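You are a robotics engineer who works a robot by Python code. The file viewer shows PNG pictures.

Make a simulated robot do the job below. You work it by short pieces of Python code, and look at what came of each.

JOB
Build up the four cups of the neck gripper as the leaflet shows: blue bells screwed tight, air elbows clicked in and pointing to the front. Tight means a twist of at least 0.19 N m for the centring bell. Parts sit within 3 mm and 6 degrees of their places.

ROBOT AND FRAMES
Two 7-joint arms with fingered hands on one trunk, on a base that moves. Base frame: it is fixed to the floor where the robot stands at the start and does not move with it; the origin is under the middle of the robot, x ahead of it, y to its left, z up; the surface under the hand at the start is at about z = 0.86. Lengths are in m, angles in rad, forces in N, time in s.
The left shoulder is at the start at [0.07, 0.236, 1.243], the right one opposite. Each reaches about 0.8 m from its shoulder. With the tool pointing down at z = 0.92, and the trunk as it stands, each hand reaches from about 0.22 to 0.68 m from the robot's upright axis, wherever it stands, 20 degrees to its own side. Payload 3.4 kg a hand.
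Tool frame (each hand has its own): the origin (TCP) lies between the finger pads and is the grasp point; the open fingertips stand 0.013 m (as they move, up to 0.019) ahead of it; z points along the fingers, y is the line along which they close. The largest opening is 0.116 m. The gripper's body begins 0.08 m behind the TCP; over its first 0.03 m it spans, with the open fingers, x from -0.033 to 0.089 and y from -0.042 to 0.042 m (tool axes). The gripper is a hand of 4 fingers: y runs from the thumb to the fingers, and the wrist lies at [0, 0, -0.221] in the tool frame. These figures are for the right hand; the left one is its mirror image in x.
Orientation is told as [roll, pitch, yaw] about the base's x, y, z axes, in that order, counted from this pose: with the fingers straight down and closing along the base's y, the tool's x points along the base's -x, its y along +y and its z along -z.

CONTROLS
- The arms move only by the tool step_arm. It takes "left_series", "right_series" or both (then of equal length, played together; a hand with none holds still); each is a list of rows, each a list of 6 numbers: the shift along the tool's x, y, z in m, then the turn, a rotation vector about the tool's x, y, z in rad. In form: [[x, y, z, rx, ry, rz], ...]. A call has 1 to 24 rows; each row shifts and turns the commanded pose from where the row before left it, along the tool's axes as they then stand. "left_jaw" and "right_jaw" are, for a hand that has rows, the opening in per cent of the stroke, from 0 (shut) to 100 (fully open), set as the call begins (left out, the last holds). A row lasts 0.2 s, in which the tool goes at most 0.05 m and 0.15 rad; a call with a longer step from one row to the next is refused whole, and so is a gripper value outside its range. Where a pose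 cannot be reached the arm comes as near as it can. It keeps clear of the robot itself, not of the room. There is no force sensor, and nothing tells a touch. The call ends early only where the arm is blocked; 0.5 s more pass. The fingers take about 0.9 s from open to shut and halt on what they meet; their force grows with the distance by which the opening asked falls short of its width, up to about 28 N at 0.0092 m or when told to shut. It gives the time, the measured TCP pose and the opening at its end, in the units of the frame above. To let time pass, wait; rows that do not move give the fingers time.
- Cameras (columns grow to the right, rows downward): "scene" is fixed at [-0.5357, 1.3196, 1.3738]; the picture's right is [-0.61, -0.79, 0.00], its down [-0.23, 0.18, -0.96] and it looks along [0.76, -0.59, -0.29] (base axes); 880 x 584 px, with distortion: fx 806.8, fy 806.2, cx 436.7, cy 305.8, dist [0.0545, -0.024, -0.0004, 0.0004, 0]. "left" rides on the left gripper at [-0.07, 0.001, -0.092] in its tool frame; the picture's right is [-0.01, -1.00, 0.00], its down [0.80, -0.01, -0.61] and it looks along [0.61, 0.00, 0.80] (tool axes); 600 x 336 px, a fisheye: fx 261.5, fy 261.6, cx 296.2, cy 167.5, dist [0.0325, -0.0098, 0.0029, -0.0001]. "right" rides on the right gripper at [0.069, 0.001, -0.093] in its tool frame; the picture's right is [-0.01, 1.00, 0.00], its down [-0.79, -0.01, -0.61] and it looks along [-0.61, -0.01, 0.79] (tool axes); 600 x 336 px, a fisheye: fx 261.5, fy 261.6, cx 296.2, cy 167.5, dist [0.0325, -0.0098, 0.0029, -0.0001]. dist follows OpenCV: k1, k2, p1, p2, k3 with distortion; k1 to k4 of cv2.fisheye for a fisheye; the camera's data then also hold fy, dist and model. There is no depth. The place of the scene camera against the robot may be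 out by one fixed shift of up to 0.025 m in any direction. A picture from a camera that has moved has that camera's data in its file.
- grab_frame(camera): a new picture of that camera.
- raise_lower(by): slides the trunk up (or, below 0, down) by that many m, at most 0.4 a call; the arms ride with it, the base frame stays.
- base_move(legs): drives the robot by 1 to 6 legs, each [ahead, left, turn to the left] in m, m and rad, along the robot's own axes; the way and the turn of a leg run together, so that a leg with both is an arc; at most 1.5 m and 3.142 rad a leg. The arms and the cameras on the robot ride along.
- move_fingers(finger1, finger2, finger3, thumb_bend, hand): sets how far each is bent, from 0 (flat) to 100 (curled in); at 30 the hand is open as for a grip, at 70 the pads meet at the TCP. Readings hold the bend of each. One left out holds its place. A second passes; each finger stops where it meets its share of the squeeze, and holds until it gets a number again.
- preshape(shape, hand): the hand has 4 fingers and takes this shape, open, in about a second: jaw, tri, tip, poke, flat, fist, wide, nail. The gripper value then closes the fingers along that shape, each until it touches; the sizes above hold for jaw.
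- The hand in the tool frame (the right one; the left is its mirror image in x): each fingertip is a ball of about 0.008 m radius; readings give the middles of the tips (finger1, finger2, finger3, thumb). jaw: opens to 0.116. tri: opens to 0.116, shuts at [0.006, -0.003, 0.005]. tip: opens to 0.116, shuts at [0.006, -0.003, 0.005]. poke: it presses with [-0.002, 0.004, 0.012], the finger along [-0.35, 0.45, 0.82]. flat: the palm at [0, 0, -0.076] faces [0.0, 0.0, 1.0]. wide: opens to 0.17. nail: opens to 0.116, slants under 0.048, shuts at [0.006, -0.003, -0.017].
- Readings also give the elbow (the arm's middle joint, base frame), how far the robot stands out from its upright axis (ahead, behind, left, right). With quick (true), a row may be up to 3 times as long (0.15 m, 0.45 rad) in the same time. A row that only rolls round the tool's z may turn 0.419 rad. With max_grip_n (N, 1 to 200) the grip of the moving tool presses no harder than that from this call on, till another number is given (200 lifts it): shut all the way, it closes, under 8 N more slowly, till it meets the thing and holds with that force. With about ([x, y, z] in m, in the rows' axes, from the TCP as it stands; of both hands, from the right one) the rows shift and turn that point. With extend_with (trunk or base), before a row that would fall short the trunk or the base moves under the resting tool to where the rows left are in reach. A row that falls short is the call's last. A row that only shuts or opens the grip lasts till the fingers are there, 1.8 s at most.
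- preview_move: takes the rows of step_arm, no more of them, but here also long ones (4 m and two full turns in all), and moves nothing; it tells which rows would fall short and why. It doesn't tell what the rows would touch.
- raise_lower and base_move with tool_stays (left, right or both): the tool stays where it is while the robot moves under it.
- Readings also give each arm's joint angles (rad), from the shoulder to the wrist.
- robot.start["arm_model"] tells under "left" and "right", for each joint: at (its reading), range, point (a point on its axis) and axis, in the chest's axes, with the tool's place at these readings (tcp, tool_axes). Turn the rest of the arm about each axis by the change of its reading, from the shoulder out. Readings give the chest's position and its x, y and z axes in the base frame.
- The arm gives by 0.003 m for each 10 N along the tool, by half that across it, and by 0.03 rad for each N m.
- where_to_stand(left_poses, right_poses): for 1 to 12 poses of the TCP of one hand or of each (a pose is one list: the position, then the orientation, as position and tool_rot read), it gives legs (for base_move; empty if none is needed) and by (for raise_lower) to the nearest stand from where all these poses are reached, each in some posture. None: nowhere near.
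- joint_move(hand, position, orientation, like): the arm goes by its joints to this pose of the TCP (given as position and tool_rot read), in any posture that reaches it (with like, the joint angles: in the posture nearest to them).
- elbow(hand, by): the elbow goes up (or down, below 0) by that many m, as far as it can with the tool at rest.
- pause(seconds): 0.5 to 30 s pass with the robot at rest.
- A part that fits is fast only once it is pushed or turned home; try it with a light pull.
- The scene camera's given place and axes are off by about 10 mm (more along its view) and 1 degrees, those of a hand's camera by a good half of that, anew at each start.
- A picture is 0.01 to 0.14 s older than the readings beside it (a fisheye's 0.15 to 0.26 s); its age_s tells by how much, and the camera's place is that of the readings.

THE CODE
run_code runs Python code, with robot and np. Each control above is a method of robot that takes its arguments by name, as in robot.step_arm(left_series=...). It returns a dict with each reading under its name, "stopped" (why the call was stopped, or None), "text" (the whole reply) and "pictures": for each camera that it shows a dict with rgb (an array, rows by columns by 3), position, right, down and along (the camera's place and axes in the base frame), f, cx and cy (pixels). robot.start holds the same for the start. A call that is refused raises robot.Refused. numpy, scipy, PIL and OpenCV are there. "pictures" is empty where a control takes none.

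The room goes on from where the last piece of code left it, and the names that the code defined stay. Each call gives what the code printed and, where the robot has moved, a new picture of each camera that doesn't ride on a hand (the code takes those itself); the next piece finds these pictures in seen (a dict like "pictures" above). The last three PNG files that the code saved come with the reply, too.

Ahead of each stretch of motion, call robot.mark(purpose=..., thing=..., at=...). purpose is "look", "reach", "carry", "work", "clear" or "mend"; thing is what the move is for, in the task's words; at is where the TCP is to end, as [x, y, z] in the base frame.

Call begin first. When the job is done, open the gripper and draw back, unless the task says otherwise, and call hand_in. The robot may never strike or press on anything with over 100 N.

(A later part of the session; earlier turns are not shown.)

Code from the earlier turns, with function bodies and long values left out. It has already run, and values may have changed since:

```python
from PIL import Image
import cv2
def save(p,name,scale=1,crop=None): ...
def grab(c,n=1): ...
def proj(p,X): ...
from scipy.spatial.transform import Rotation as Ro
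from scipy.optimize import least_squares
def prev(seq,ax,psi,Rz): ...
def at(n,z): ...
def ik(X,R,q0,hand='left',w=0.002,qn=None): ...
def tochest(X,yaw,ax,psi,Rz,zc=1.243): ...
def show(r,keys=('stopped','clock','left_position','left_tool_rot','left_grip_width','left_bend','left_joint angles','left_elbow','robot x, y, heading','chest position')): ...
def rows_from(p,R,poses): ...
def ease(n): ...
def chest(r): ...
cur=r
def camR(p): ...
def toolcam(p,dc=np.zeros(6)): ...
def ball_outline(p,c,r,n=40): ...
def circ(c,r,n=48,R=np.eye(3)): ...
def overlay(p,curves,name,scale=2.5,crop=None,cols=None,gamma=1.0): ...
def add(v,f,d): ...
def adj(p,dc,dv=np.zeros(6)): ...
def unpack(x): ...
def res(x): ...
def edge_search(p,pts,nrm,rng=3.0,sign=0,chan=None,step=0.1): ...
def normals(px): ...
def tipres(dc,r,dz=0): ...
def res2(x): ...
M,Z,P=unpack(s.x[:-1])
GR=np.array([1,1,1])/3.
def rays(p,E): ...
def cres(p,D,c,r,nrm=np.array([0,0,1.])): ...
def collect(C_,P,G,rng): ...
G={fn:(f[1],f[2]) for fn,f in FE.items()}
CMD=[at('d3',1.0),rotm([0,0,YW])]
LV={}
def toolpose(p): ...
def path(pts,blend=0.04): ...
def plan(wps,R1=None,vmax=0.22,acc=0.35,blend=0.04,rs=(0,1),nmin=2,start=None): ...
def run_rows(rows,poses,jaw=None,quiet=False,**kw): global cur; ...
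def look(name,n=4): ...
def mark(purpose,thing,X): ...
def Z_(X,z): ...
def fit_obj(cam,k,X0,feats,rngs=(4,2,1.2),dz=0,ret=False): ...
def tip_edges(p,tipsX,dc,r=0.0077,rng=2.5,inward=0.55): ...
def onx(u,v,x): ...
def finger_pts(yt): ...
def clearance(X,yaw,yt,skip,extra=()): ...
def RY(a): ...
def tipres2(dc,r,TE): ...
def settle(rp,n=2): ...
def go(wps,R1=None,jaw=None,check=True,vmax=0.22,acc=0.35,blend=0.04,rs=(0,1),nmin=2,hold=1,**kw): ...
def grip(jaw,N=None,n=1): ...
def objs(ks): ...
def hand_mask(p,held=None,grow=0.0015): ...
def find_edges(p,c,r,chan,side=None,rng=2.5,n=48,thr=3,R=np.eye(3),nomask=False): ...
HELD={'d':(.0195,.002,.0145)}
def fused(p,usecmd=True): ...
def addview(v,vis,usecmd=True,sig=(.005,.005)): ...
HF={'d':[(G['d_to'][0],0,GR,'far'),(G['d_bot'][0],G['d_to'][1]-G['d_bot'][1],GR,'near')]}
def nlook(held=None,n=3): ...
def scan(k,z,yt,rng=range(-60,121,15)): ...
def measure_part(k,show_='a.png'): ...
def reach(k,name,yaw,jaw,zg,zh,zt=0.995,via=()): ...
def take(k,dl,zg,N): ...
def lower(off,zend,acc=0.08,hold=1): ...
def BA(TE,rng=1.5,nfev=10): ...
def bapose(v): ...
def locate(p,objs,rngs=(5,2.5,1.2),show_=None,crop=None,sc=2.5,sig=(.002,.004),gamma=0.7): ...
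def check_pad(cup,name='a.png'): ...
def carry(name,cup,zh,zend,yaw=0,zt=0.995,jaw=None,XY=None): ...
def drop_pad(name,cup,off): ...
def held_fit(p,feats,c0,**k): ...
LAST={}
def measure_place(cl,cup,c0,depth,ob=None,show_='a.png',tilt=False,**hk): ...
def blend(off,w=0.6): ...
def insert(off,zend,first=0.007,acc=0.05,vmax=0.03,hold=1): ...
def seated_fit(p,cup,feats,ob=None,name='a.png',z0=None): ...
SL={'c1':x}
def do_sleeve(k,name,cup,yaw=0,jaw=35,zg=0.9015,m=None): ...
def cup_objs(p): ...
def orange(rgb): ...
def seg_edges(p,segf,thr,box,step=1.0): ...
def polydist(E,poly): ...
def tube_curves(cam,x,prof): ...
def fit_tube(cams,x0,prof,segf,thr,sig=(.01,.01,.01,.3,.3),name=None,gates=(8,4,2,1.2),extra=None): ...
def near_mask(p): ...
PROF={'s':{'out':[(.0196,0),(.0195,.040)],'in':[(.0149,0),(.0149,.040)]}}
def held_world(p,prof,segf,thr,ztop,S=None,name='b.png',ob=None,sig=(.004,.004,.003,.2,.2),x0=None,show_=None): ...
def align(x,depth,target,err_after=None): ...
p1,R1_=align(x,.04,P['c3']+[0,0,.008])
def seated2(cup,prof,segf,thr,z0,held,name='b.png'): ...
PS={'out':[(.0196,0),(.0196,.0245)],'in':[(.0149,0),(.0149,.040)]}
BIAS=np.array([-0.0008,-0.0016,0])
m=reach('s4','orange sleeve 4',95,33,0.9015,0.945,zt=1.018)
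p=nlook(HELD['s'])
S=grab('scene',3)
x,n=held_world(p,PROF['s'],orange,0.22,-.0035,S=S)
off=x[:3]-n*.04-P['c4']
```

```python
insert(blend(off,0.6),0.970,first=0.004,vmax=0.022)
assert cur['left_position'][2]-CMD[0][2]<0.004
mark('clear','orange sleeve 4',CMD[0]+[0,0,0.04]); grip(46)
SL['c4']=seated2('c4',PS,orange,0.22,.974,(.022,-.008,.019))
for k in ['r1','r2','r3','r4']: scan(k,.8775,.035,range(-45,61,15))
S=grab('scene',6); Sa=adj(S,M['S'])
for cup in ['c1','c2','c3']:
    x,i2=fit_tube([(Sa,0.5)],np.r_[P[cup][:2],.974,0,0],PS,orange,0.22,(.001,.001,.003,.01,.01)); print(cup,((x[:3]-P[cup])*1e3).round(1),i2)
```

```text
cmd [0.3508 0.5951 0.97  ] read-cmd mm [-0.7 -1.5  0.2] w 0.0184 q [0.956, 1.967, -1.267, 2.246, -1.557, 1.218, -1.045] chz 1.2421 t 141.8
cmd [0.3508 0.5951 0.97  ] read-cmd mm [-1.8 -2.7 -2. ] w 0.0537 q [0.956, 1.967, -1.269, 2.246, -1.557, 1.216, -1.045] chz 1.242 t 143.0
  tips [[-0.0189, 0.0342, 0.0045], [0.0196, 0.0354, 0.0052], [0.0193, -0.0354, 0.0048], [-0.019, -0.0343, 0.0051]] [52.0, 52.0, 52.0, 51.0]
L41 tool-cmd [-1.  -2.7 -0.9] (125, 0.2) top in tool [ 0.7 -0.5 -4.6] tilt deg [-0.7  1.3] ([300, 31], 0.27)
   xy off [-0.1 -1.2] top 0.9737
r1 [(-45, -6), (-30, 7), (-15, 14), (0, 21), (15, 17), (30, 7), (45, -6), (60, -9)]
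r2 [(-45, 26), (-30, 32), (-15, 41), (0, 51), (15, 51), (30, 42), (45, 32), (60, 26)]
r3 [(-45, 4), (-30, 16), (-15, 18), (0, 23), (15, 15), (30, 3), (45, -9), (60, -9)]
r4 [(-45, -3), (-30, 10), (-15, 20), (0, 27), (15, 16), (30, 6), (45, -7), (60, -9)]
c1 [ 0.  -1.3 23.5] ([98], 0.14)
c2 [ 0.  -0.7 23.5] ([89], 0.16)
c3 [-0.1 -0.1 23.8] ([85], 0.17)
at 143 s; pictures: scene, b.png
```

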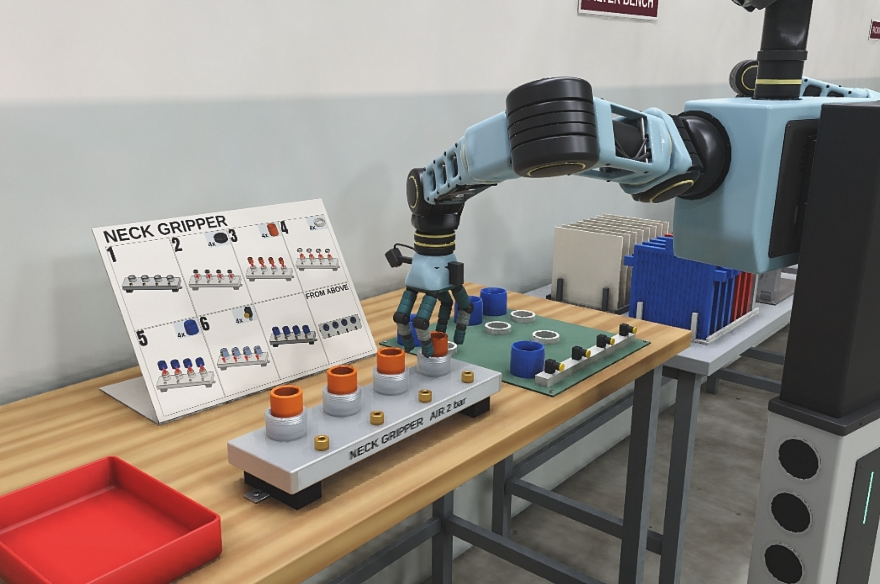

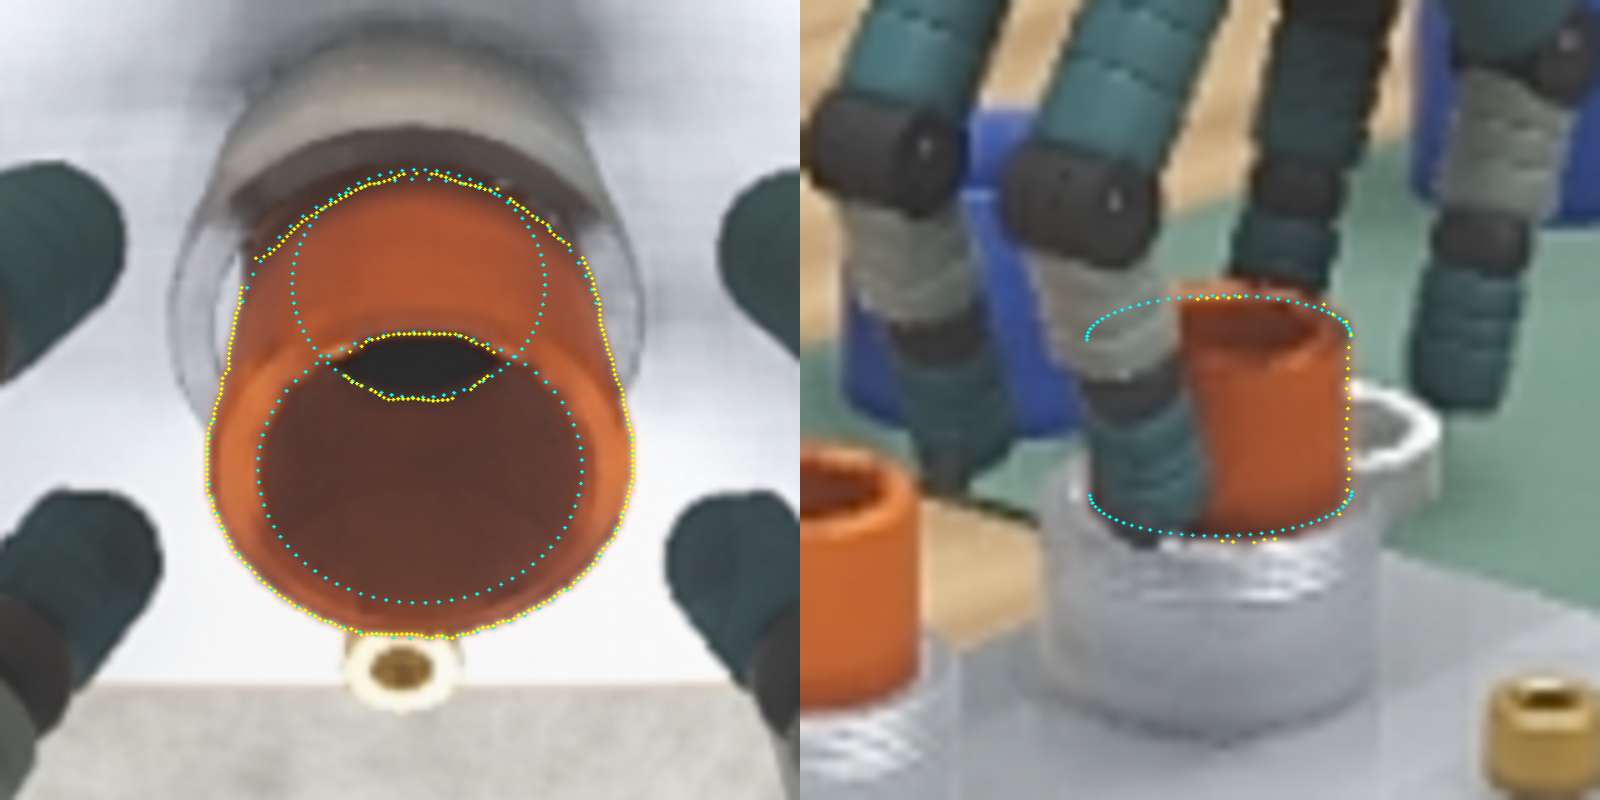

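```python
HELD['r']=(.0255,.002,.014)
HF['r']=[(G['r_to'][0],0,-GR,None),(G['r_ti'][0],0,GR,None)]
m=reach('r4','white ring 1',0,46,0.8778,0.925,zt=1.018)
assert m[1]>40 and m[2]<0.35 and np.linalg.norm(m[0])<0.005
take('r4',m[0]*0.8,0.8778,5)
p=nlook(); print(held_fit(p,HF['r'],[0,0,.003],tilt=True,sigz=0.001,show_='c.png'))
assert 0.028<cur['left_grip_width']<0.045
BIAS=np.array([-0.0008,-0.002,0])
carry('white ring 1','c1',0.998,0.964,zt=1.016,XY=np.r_[SL['c1'][:2],0]-BIAS)
p=nlook(HELD['r']); print(held_fit(p,HF['r'],[0,0,.003],tilt=True,sigz=0.001,show_='b.png')); S=grab('scene',4); save(S,'s.png',10,(240,340,340,445))
```

```text
cmd [0.529  0.4327 0.925 ] read-cmd mm [ 2.1 -2.3 -0.5] w 0.0537 q [1.011, 0.998, -1.171, 1.761, -1.869, 1.543, -0.653] chz 1.2443 t 145.7
L42 r4 seen-model mm [-0.4  1.5] seen-tool [-1.6  3.6] n 96 med 0.25
cmd [0.5278 0.4356 0.8778] read-cmd mm [-0.2 -1.3  0. ] w 0.0537 q [0.937, 0.977, -1.21, 1.703, -1.929, 1.438, -0.674] chz 1.2443 t 147.4
cmd [0.5278 0.4356 0.8778] read-cmd mm [ 0.9 -3.5  0.5] w 0.0339 q [0.937, 0.977, -1.208, 1.702, -1.923, 1.436, -0.675] chz 1.2441 t 148.8
  tips [[-0.0185, 0.0283, 0.0051], [0.0188, 0.0285, 0.0054], [0.019, -0.0242, 0.0058], [-0.02, -0.0267, 0.0054]] [56.0, 56.0, 58.0, 58.0]
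(array([ 0.    ,  0.0009,  0.0029, -0.011 , -0.0103]), (124, 0.3))
cmd [0.2891 0.8705 0.998 ] read-cmd mm [-0.3 -0.7 -0.4] w 0.0309 q [1.037, 1.915, -1.379, 1.246, -1.3, 1.333, -2.042] chz 1.2436 t 153.0
  tips [[-0.0192, 0.0263, 0.0056], [0.0185, 0.0216, 0.0031], [0.0183, -0.023, 0.0042], [-0.02, -0.0212, 0.0037]]
(array([0.0008, 0.0008, 0.0039, 0.0064, 0.06  ]), (69, 0.39))
at 153 s; pictures: scene, c.png, b.png, s.png
```

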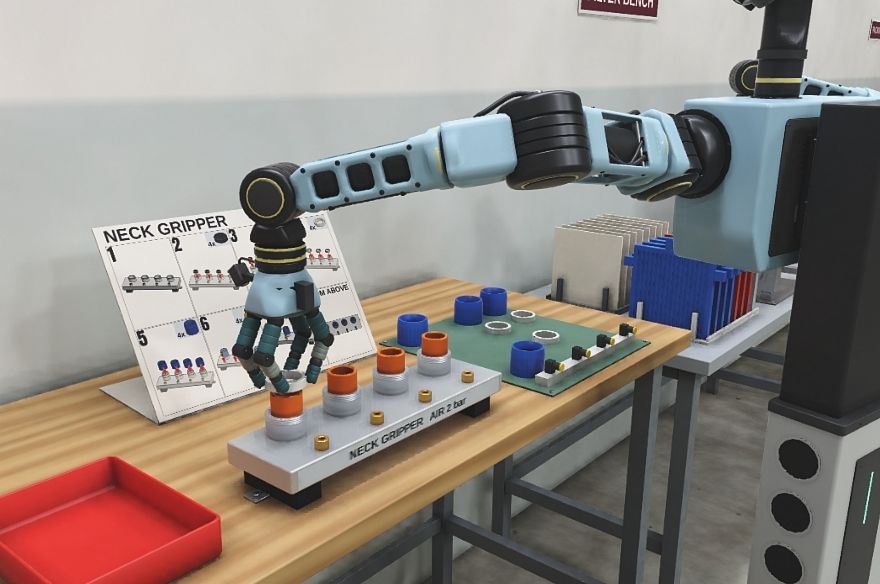

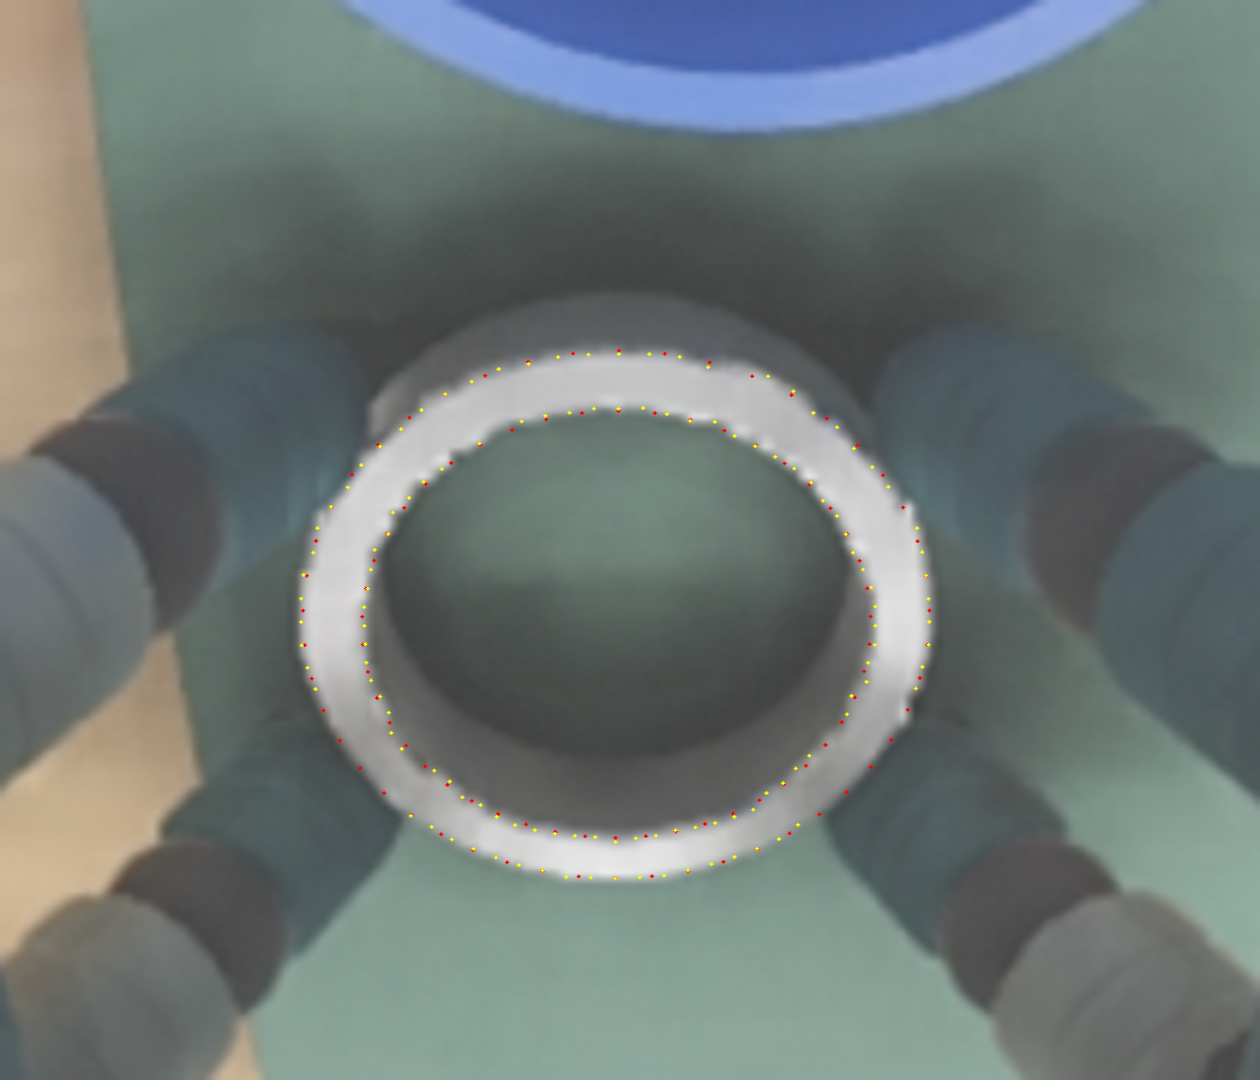

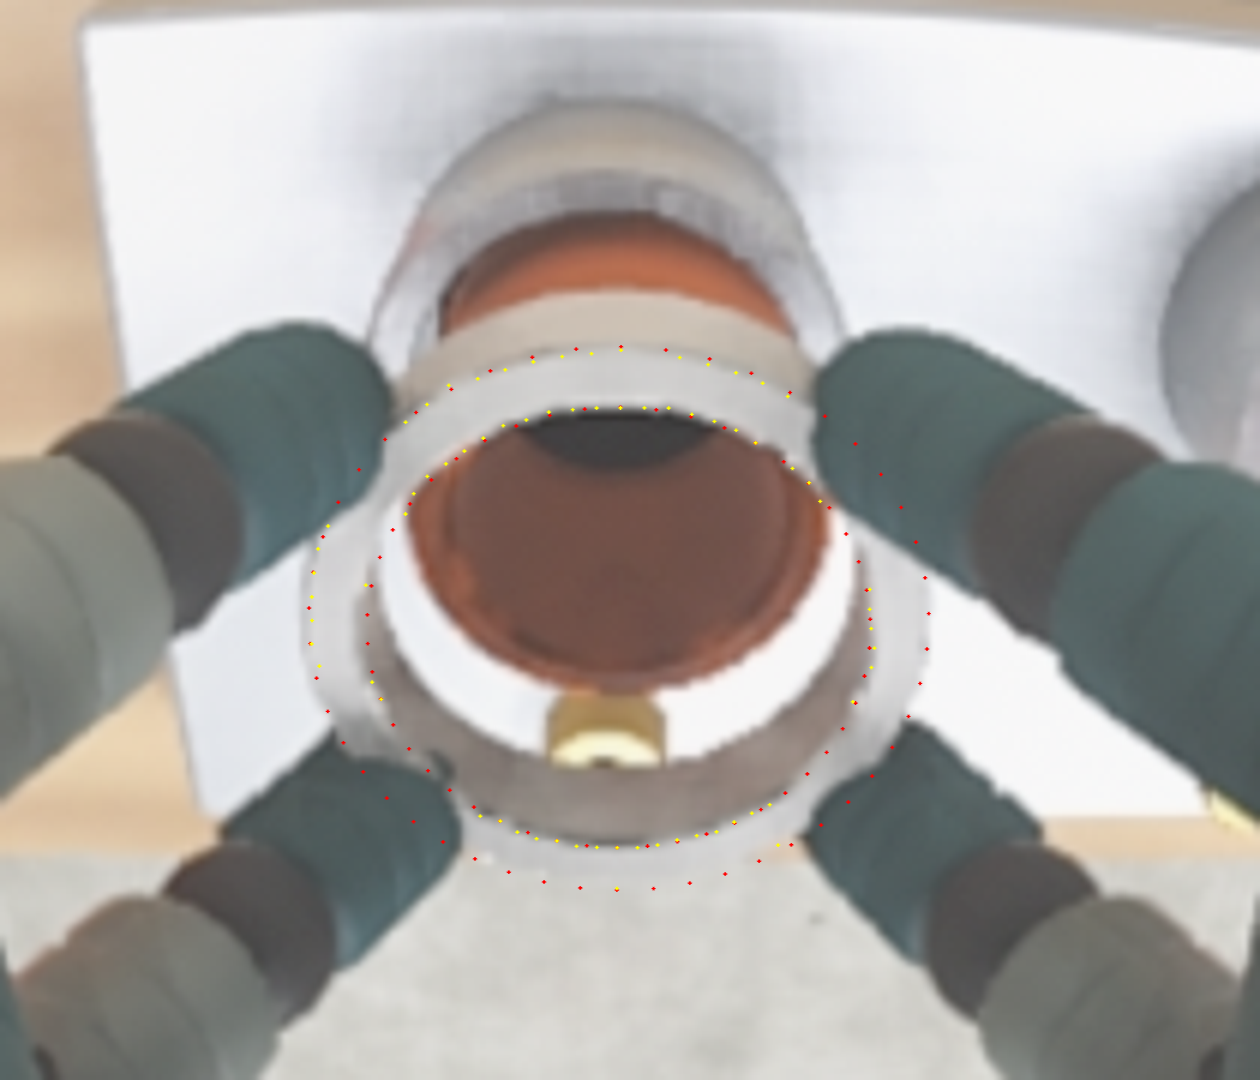

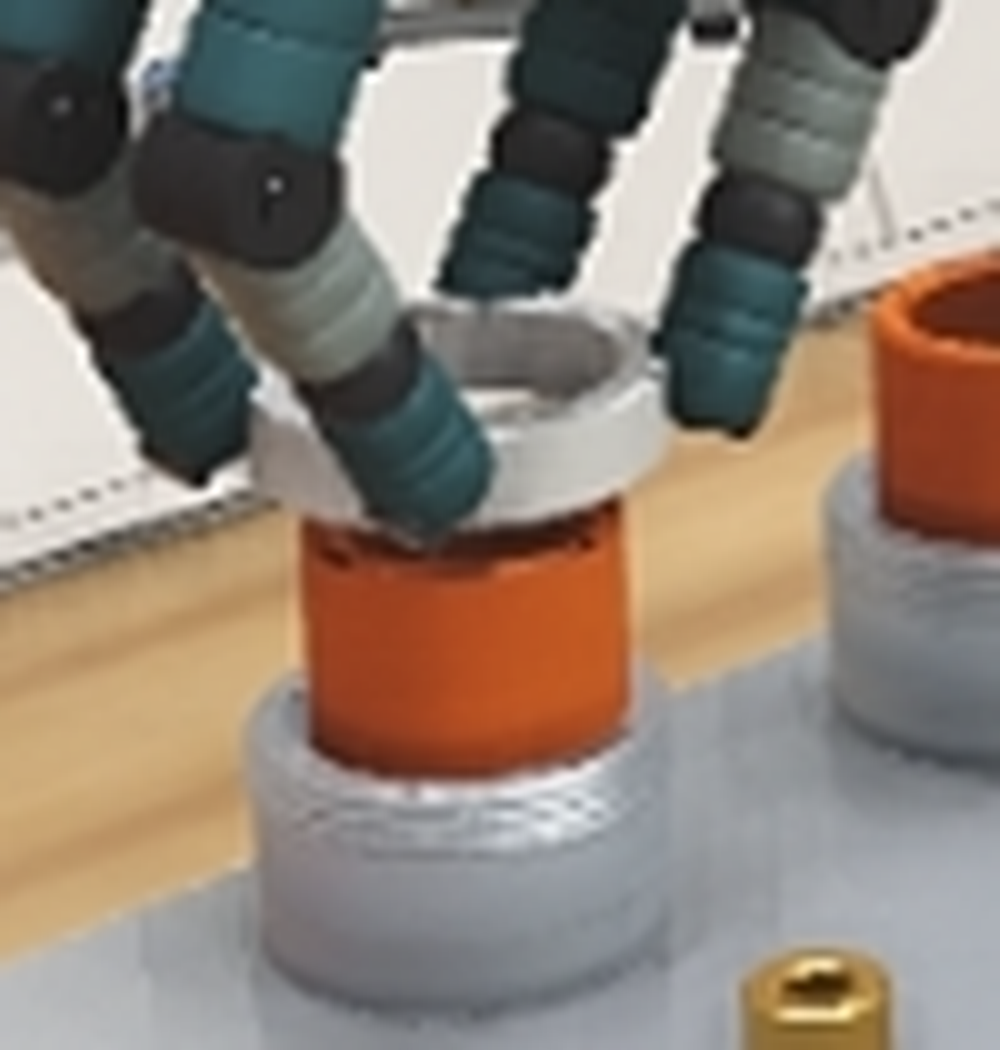

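```python
def fit_circles(cams,x0,feats,sig,rngs=(3.5,2,1.3),name=None,thr=2.5):
    """feats: (r, depth below top, side, which cams). side near/far/None; colour-gradient edges"""
    x=np.array(x0,float)
    for rng in rngs:
        Rr=Ro.from_rotvec([x[3],x[4],0]).as_matrix(); oo=[]
        for ci,(cam,w) in enumerate(cams):
            for r_,d,side,wc in feats:
                if ci not in wc: continue
                E=find_edges(cam,x[:3]-Rr[:,2]*d,r_,None,side,rng*(1 if ci==0 else 0.6),n=96 if ci==0 else 48,thr=thr,R=Rr)
                if len(E)>2: oo.append((ci,r_,d,rays(cam,E),E))
        def f(x):
            n_=Ro.from_rotvec([x[3],x[4],0]).as_matrix()[:,2]
            return np.r_[np.concatenate([cres(cams[ci][0],D,x[:3]-n_*d,r_,n_)/cams[ci][1] for ci,r_,d,D,E in oo]),(x-x0)/np.array(sig)]
        ss=least_squares(f,x,loss='cauchy',x_scale=[1e-3]*3+[.03]*2); x=ss.x
    Rr=Ro.from_rotvec([x[3],x[4],0]).as_matrix()
    if name:
        ims=[]
        for ci,(cam,w) in enumerate(cams):
            o=[a for a in oo if a[0]==ci]; cx_,cy_=proj(cam,x[:3])[0]; hw=80 if ci==0 else 40
            ims.append(overlay(cam,[proj(cam,circ(x[:3]-Rr[:,2]*a[2],a[1],48,Rr)) for a in o]+[a[4] for a in o],None,400/hw,(int(cx_)-hw,int(cy_)-hw,int(cx_)+hw,int(cy_)+hw),cols=[(0,0,255)]*len(o)+[(255,255,0)]*len(o),gamma=1.2))
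        Image.fromarray(np.hstack(ims)).save(name)
    return x,(len(ss.fun)-5,round(float(np.median(np.abs(ss.fun[:-5]))*cams[0][1]),2))
RF=[(.0253,0,None,(0,)),(.0204,0,None,(0,)),(.0253,.0117,'near',(0,1)),(.0204,.0117,'far',(0,))]
def ring_world(p,S,cup,name='b.png',ztop=.0032,tilt0=(0,0)):
    tp,R,cam,info=locate(fused(p),cup_objs(p),rngs=(5,2.5,1.5),sig=(.0012,.003)); cam['mask']=hand_mask(dict(p),None,-0.0003)
    x,i2=fit_circles([(cam,0.4),(adj(S,M['S']),0.7)],np.r_[tp+R@[0,0,ztop],tilt0],RF,(.002,.002,.0012,.08,.08),name=name)
    n=Ro.from_rotvec([x[3],x[4],0]).as_matrix()[:,2]; LAST.update(err=tp-p['cmd'][0],tp=tp,R=R,cam=cam,n=n,x=x)
    print(p['name'],'tool-cmd',((tp-p['cmd'][0])*1e3).round(1),info,'top in tool',(R.T@(x[:3]-tp)*1e3).round(1),'tilt deg',np.degrees(x[3:]).round(1),i2)
    return x,n
def sleeve_xy(cam,S,cup,name='c.png'):
    cam=dict(cam); m=np.zeros(cam['rgb'].shape[:2],np.uint8); x=LAST['x']; Rr=Ro.from_rotvec([x[3],x[4],0]).as_matrix()
    a=proj(cam,circ(x[:3],.0196,48,Rr)); b=proj(cam,circ(x[:3]-Rr[:,2]*.0117,.0196,48,Rr)); ma=np.zeros_like(m); mb=np.zeros_like(m)
    cv2.fillPoly(ma,[np.round(a).astype(np.int32)],1); cv2.fillPoly(mb,[np.round(b).astype(np.int32)],1); cam['fmask']=1-(ma&mb)
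    xs,i2=fit_tube([(cam,0.4),(adj(S,M['S']),0.5)],np.r_[SL[cup][:2],.9737,0,0],PS,orange,0.22,(.001,.001,.0002,.004,.004),name=name,gates=(3,2,1.2)); print('   sleeve-cup',((xs[:3]-P[cup])*1e3).round(1),i2); return xs
x,n=ring_world(p,S,'c1'); xs=sleeve_xy(LAST['cam'],S,'c1'); print('   ring bottom-sleeve top',((x[:3]-n*.0117-xs[:3])*1e3).round(1))
for k in ['L29','L32']:
    cup='c1' if k=='L29' else 'c2'; xx,_=held_world(LV[k],PS,orange,0.22,0,x0=np.r_[P[cup][:2],.9737,0,0],sig=(.003,.003,.0002,.004,.004),name=None); print(((xx[:3]-P[cup])*1e3).round(1)); SL[cup]=xx
```

```text
L44 tool-cmd [-0.4 -2.4 -0.9] (136, 0.11) top in tool [-0.6  1.   1.6] tilt deg [-0.7  1.4] (199, 0.24)
   sleeve-cup [-0.6 -1.2 23.6] ([116, 73], 0.18)
   ring bottom-sleeve top [ 0.1  0.3 11. ]
L29 tool-cmd [-1.5 -2.3 -0.8] (169, 0.15) top in tool [ 0.6  0.7 -6.6] tilt deg [-0.4  0.9] ([271], 0.23)
[-0.8 -1.2 24.3]
L32 tool-cmd [-1.3 -2.1 -0.2] (127, 0.18) top in tool [ 1.3  0.1 -3.4] tilt deg [-0.3  1.3] ([294], 0.25)
[-1.3 -0.2 24.3]
at 153 s; pictures: b.png, c.png
```

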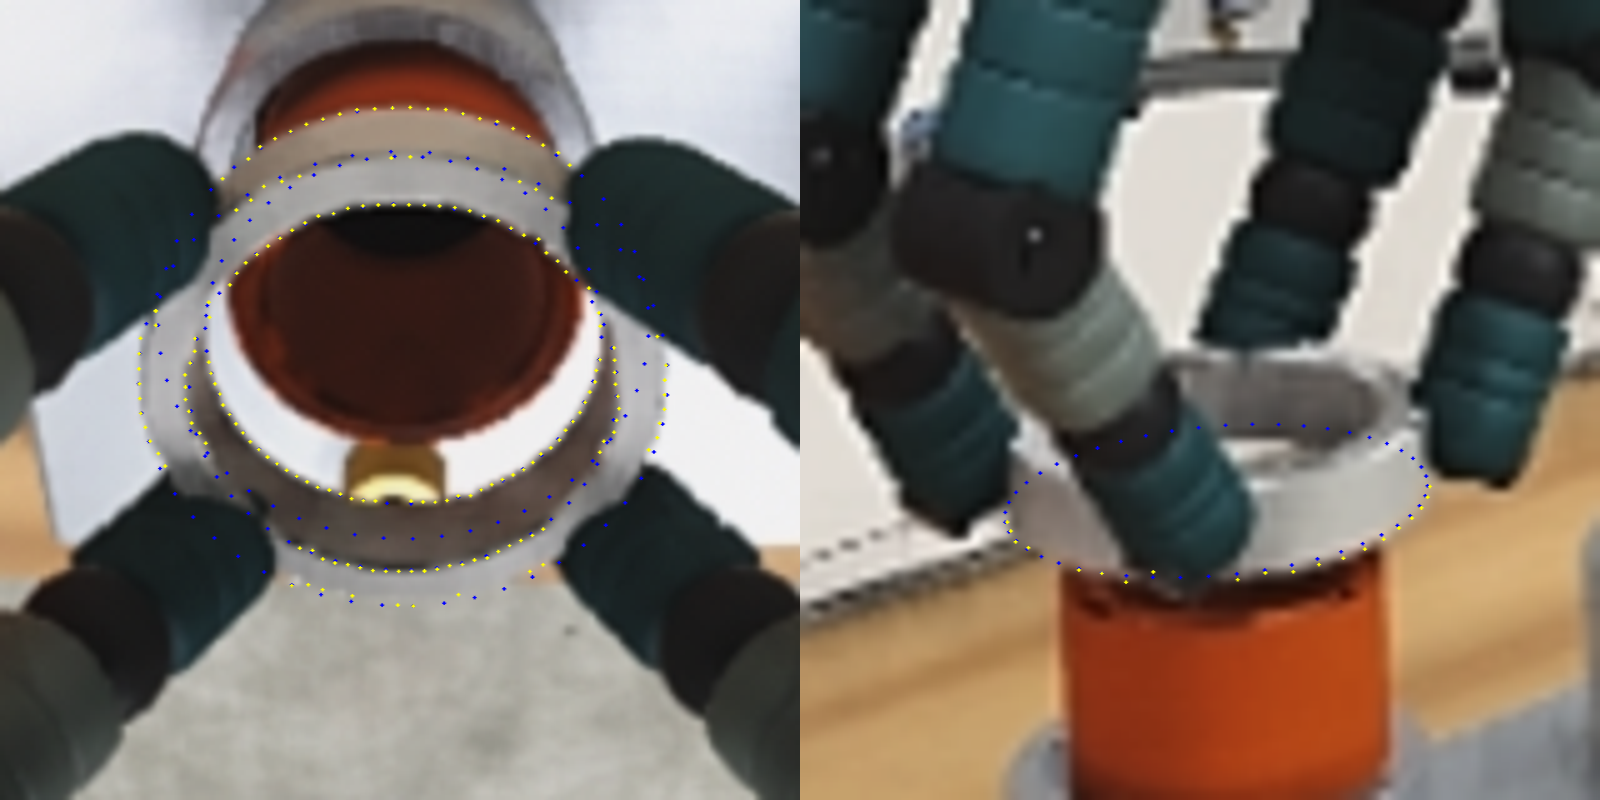

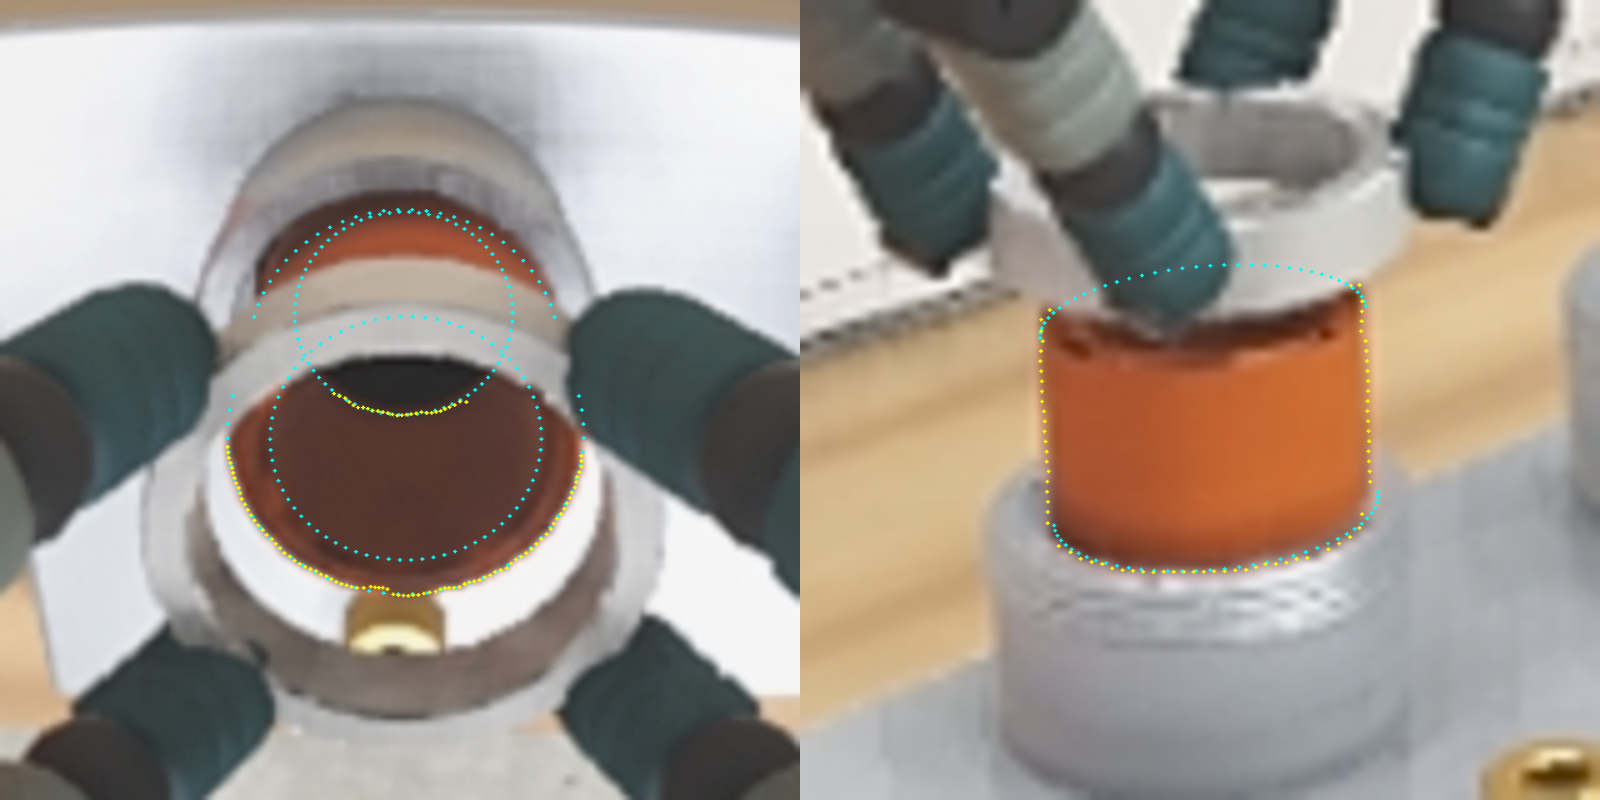

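```python
def put_ring(name,cup,x,n,xs,w=0.5):
    off=x[:3]-n*.0117-xs[:3]; o=blend(off,w); h0=off[2]
    insert(o,CMD[0][2]-h0-0.006,first=min(0.005,h0*0.5),vmax=0.025,hold=1)
    p=nlook(HELD['r']); S=grab('scene',2); x2,n2=ring_world(p,S,cup,ztop=.002); b=x2[:3]-n2*.0117
    print('   ring bottom-cup',((b-P[cup])*1e3).round(1))
    assert b[2]<xs[2]-0.0025 and np.abs(x2[3:]).max()<0.06
    d=b-P[cup]; tgt=CMD[0]-np.r_[d[:2]*0.9,0]; tgt[2]=CMD[0][2]-(b[2]-P[cup][2])-LAST['err'][2]*0+0.0008
    go([tgt],acc=0.06,vmax=0.03,hold=0)
    assert cur['left_position'][2]-CMD[0][2]<0.004
    mark('clear',name,CMD[0]+[0,0,0.04]); grip(46)
    p=nlook((.026,-.012,.014)); S=grab('scene',3); save(p,'a.png',5,(190,50,410,250)); u_,v_=proj(adj(S,M['S']),P[cup])[0]; save(S,'s.png',10,(int(u_)-45,int(v_)-50,int(u_)+45,int(v_)+35)); return p,S
p,S=put_ring('white ring 1','c1',x,n,xs)
```

```text
cmd [0.2888 0.8701 0.981 ] read-cmd mm [ 0.6 -1.2 -0.8] w 0.0308 q [1.028, 1.895, -1.419, 1.234, -1.283, 1.288, -2.049] chz 1.2436 t 154.7
L45 tool-cmd [ 0.3 -1.6 -1.3] (140, 0.15) top in tool [-0.5  1.1  1.9] tilt deg [0.2 1.3] (187, 0.27)
   ring bottom-cup [-0.2 -0.2 16.9]
cmd [0.289  0.8703 0.9649] read-cmd mm [-0.9 -0.8  0.1] w 0.0304 q [1.021, 1.878, -1.461, 1.223, -1.264, 1.243, -2.056] chz 1.2436 t 156.1
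cmd [0.289  0.8703 0.9649] read-cmd mm [-0.9 -0.7  0.2] w 0.0529 q [1.021, 1.878, -1.463, 1.223, -1.264, 1.241, -2.056] chz 1.2436 t 157.3
  tips [[-0.0193, 0.0349, 0.0056], [0.0193, 0.0339, 0.0055], [0.0187, -0.0352, 0.0051], [-0.0174, -0.0348, 0.005]] [51.0, 52.0, 52.0, 52.0]
at 157 s; pictures: scene, b.png, a.png, s.png
```

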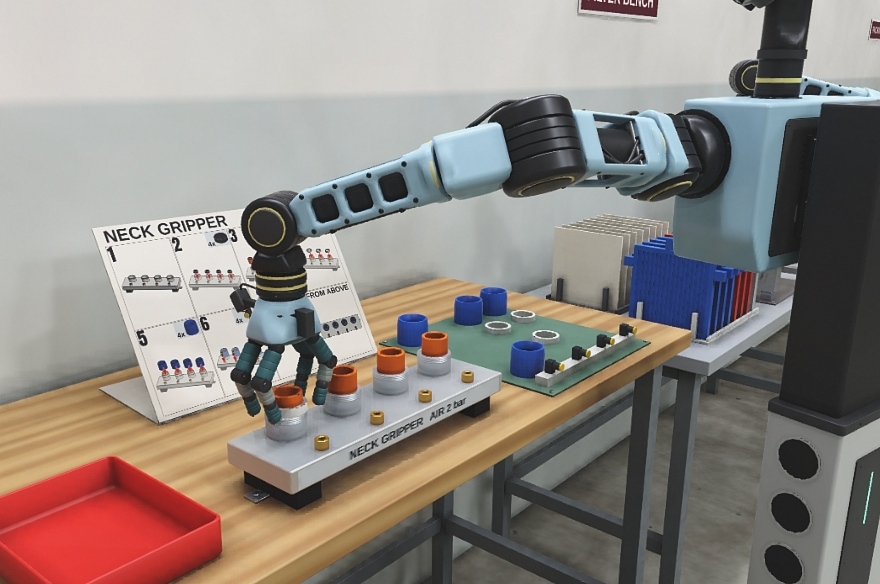

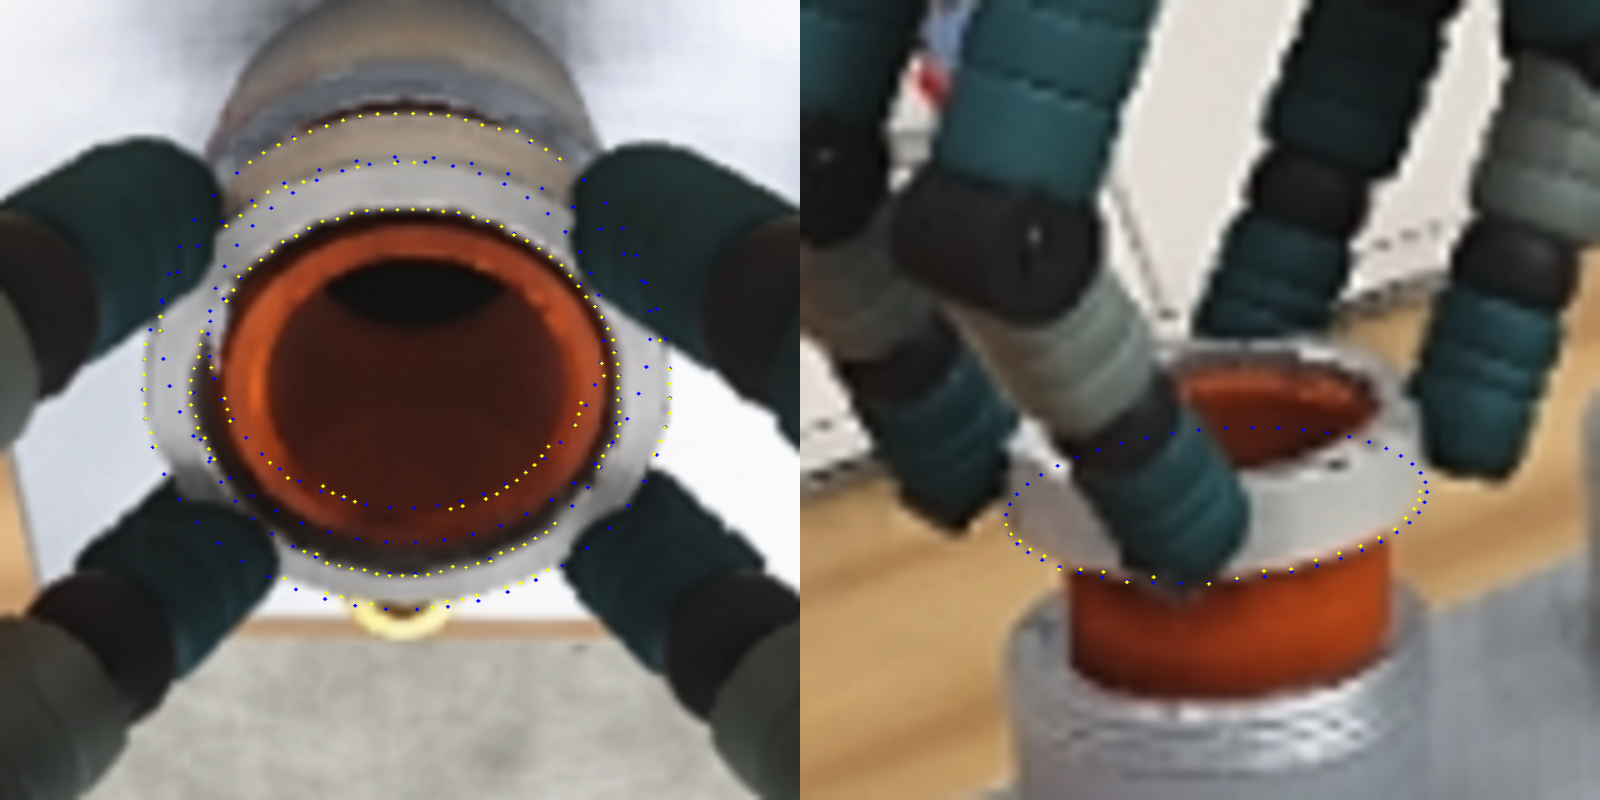

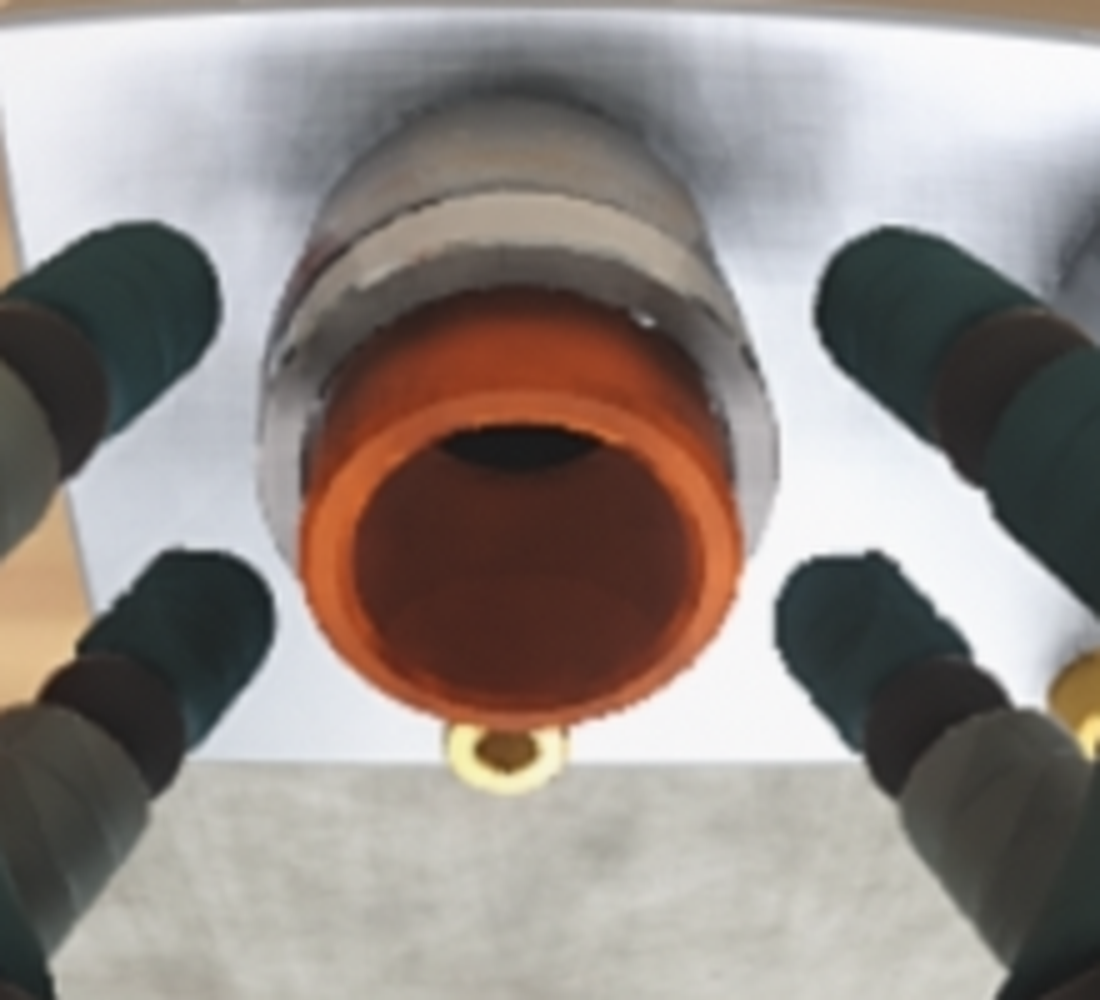

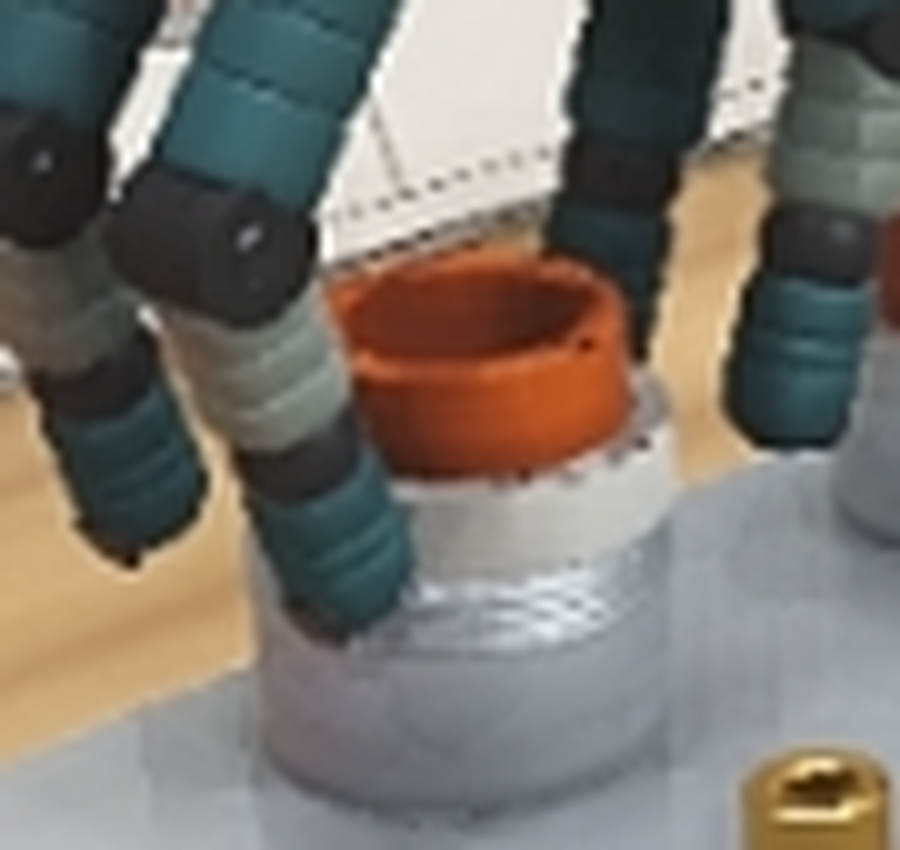

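```python
RG={}
def ring_seated(p,S,cup):
    tp,R,cam,info=locate(fused(p),cup_objs(p),sig=(.0012,.003)); cam['mask']=hand_mask(dict(p),None,0)
    x,i2=fit_circles([(cam,0.4)],np.r_[P[cup][:2],.961,0,0],[(.0253,0,'near',(0,)),(.0253,.0117,'near',(0,))],(.002,.002,.0003,.005,.005),name='c.png')
    print('   ring off',((x[:2]-P[cup][:2])*1e3).round(1),'top %.4f'%x[2],i2,'tool-cmd',((tp-p['cmd'][0])*1e3).round(1)); RG[cup]=x
ring_seated(p,S,'c1')
def get_ring(k,name,cup):
    m=reach(k,name,0,46,0.8778,0.925,zt=1.018)
    assert m[1]>40 and m[2]<0.35 and np.linalg.norm(m[0])<0.006
    take(k,m[0]*0.8,0.8776,3)
    assert 0.028<cur['left_grip_width']<0.045
    carry(name,cup,0.997,0.964,zt=1.016,XY=np.r_[SL[cup][:2],0]-BIAS)
    p=nlook(HELD['r']); S=grab('scene',3)
    x,n=ring_world(p,S,cup,ztop=.0022); xs=sleeve_xy(LAST['cam'],S,cup); print('   ring bottom-sleeve top',((x[:3]-n*.0117-xs[:3])*1e3).round(1)); return x,n,xs
BIAS=np.array([-0.0005,-0.0016,0])
x,n,xs=get_ring('r2','white ring 2','c2')
```

```text
ring off [-0.5 -1.1] top 0.9612 (79, 0.2) tool-cmd [-0.3 -2.1 -1.4]
cmd [0.4633 0.2373 0.925 ] read-cmd mm [ 0.9 -3.3 -0.4] w 0.053 q [1.103, 0.583, -1.372, 1.916, -1.957, 1.637, -0.075] chz 1.2417 t 162.4
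L47 r2 seen-model mm [0.5 1.4] seen-tool [-0.5  3.6] n 96 med 0.31
cmd [0.4628 0.2402 0.8776] read-cmd mm [ 1.5 -2.2 -1.3] w 0.0529 q [1.037, 0.581, -1.429, 1.855, -2.04, 1.539, -0.108] chz 1.2418 t 164.0
cmd [0.4628 0.2402 0.8776] read-cmd mm [ 1.1 -2.5 -1. ] w 0.0391 q [1.037, 0.583, -1.429, 1.859, -2.042, 1.539, -0.108] chz 1.2417 t 164.9
  tips [[-0.0195, 0.0296, 0.0051], [0.0187, 0.0279, 0.0053], [0.0191, -0.0273, 0.0049], [-0.0187, -0.029, 0.0042]] [55.0, 57.0, 57.0, 56.0]
cmd [0.3086 0.779  0.997 ] read-cmd mm [ 0.6 -2.6 -0.3] w 0.0338 q [1.127, 2.044, -1.408, 1.7, -1.401, 1.314, -1.709] chz 1.2439 t 170.0
  tips [[-0.0189, 0.0248, 0.0047], [0.019, 0.0251, 0.0048], [0.0185, -0.0245, 0.0038], [-0.0191, -0.0253, 0.0039]]
L48 tool-cmd [ 0.8 -2.4 -1.4] (108, 0.13) top in tool [-0.8  0.1  1.8] tilt deg [-0.6  1.1] (219, 0.24)
   sleeve-cup [-1.2 -0.2 24. ] ([114, 68], 0.18)
   ring bottom-sleeve top [ 1.7 -0.6  8.9]
at 170 s; pictures: scene, a.png, b.png, c.png
```

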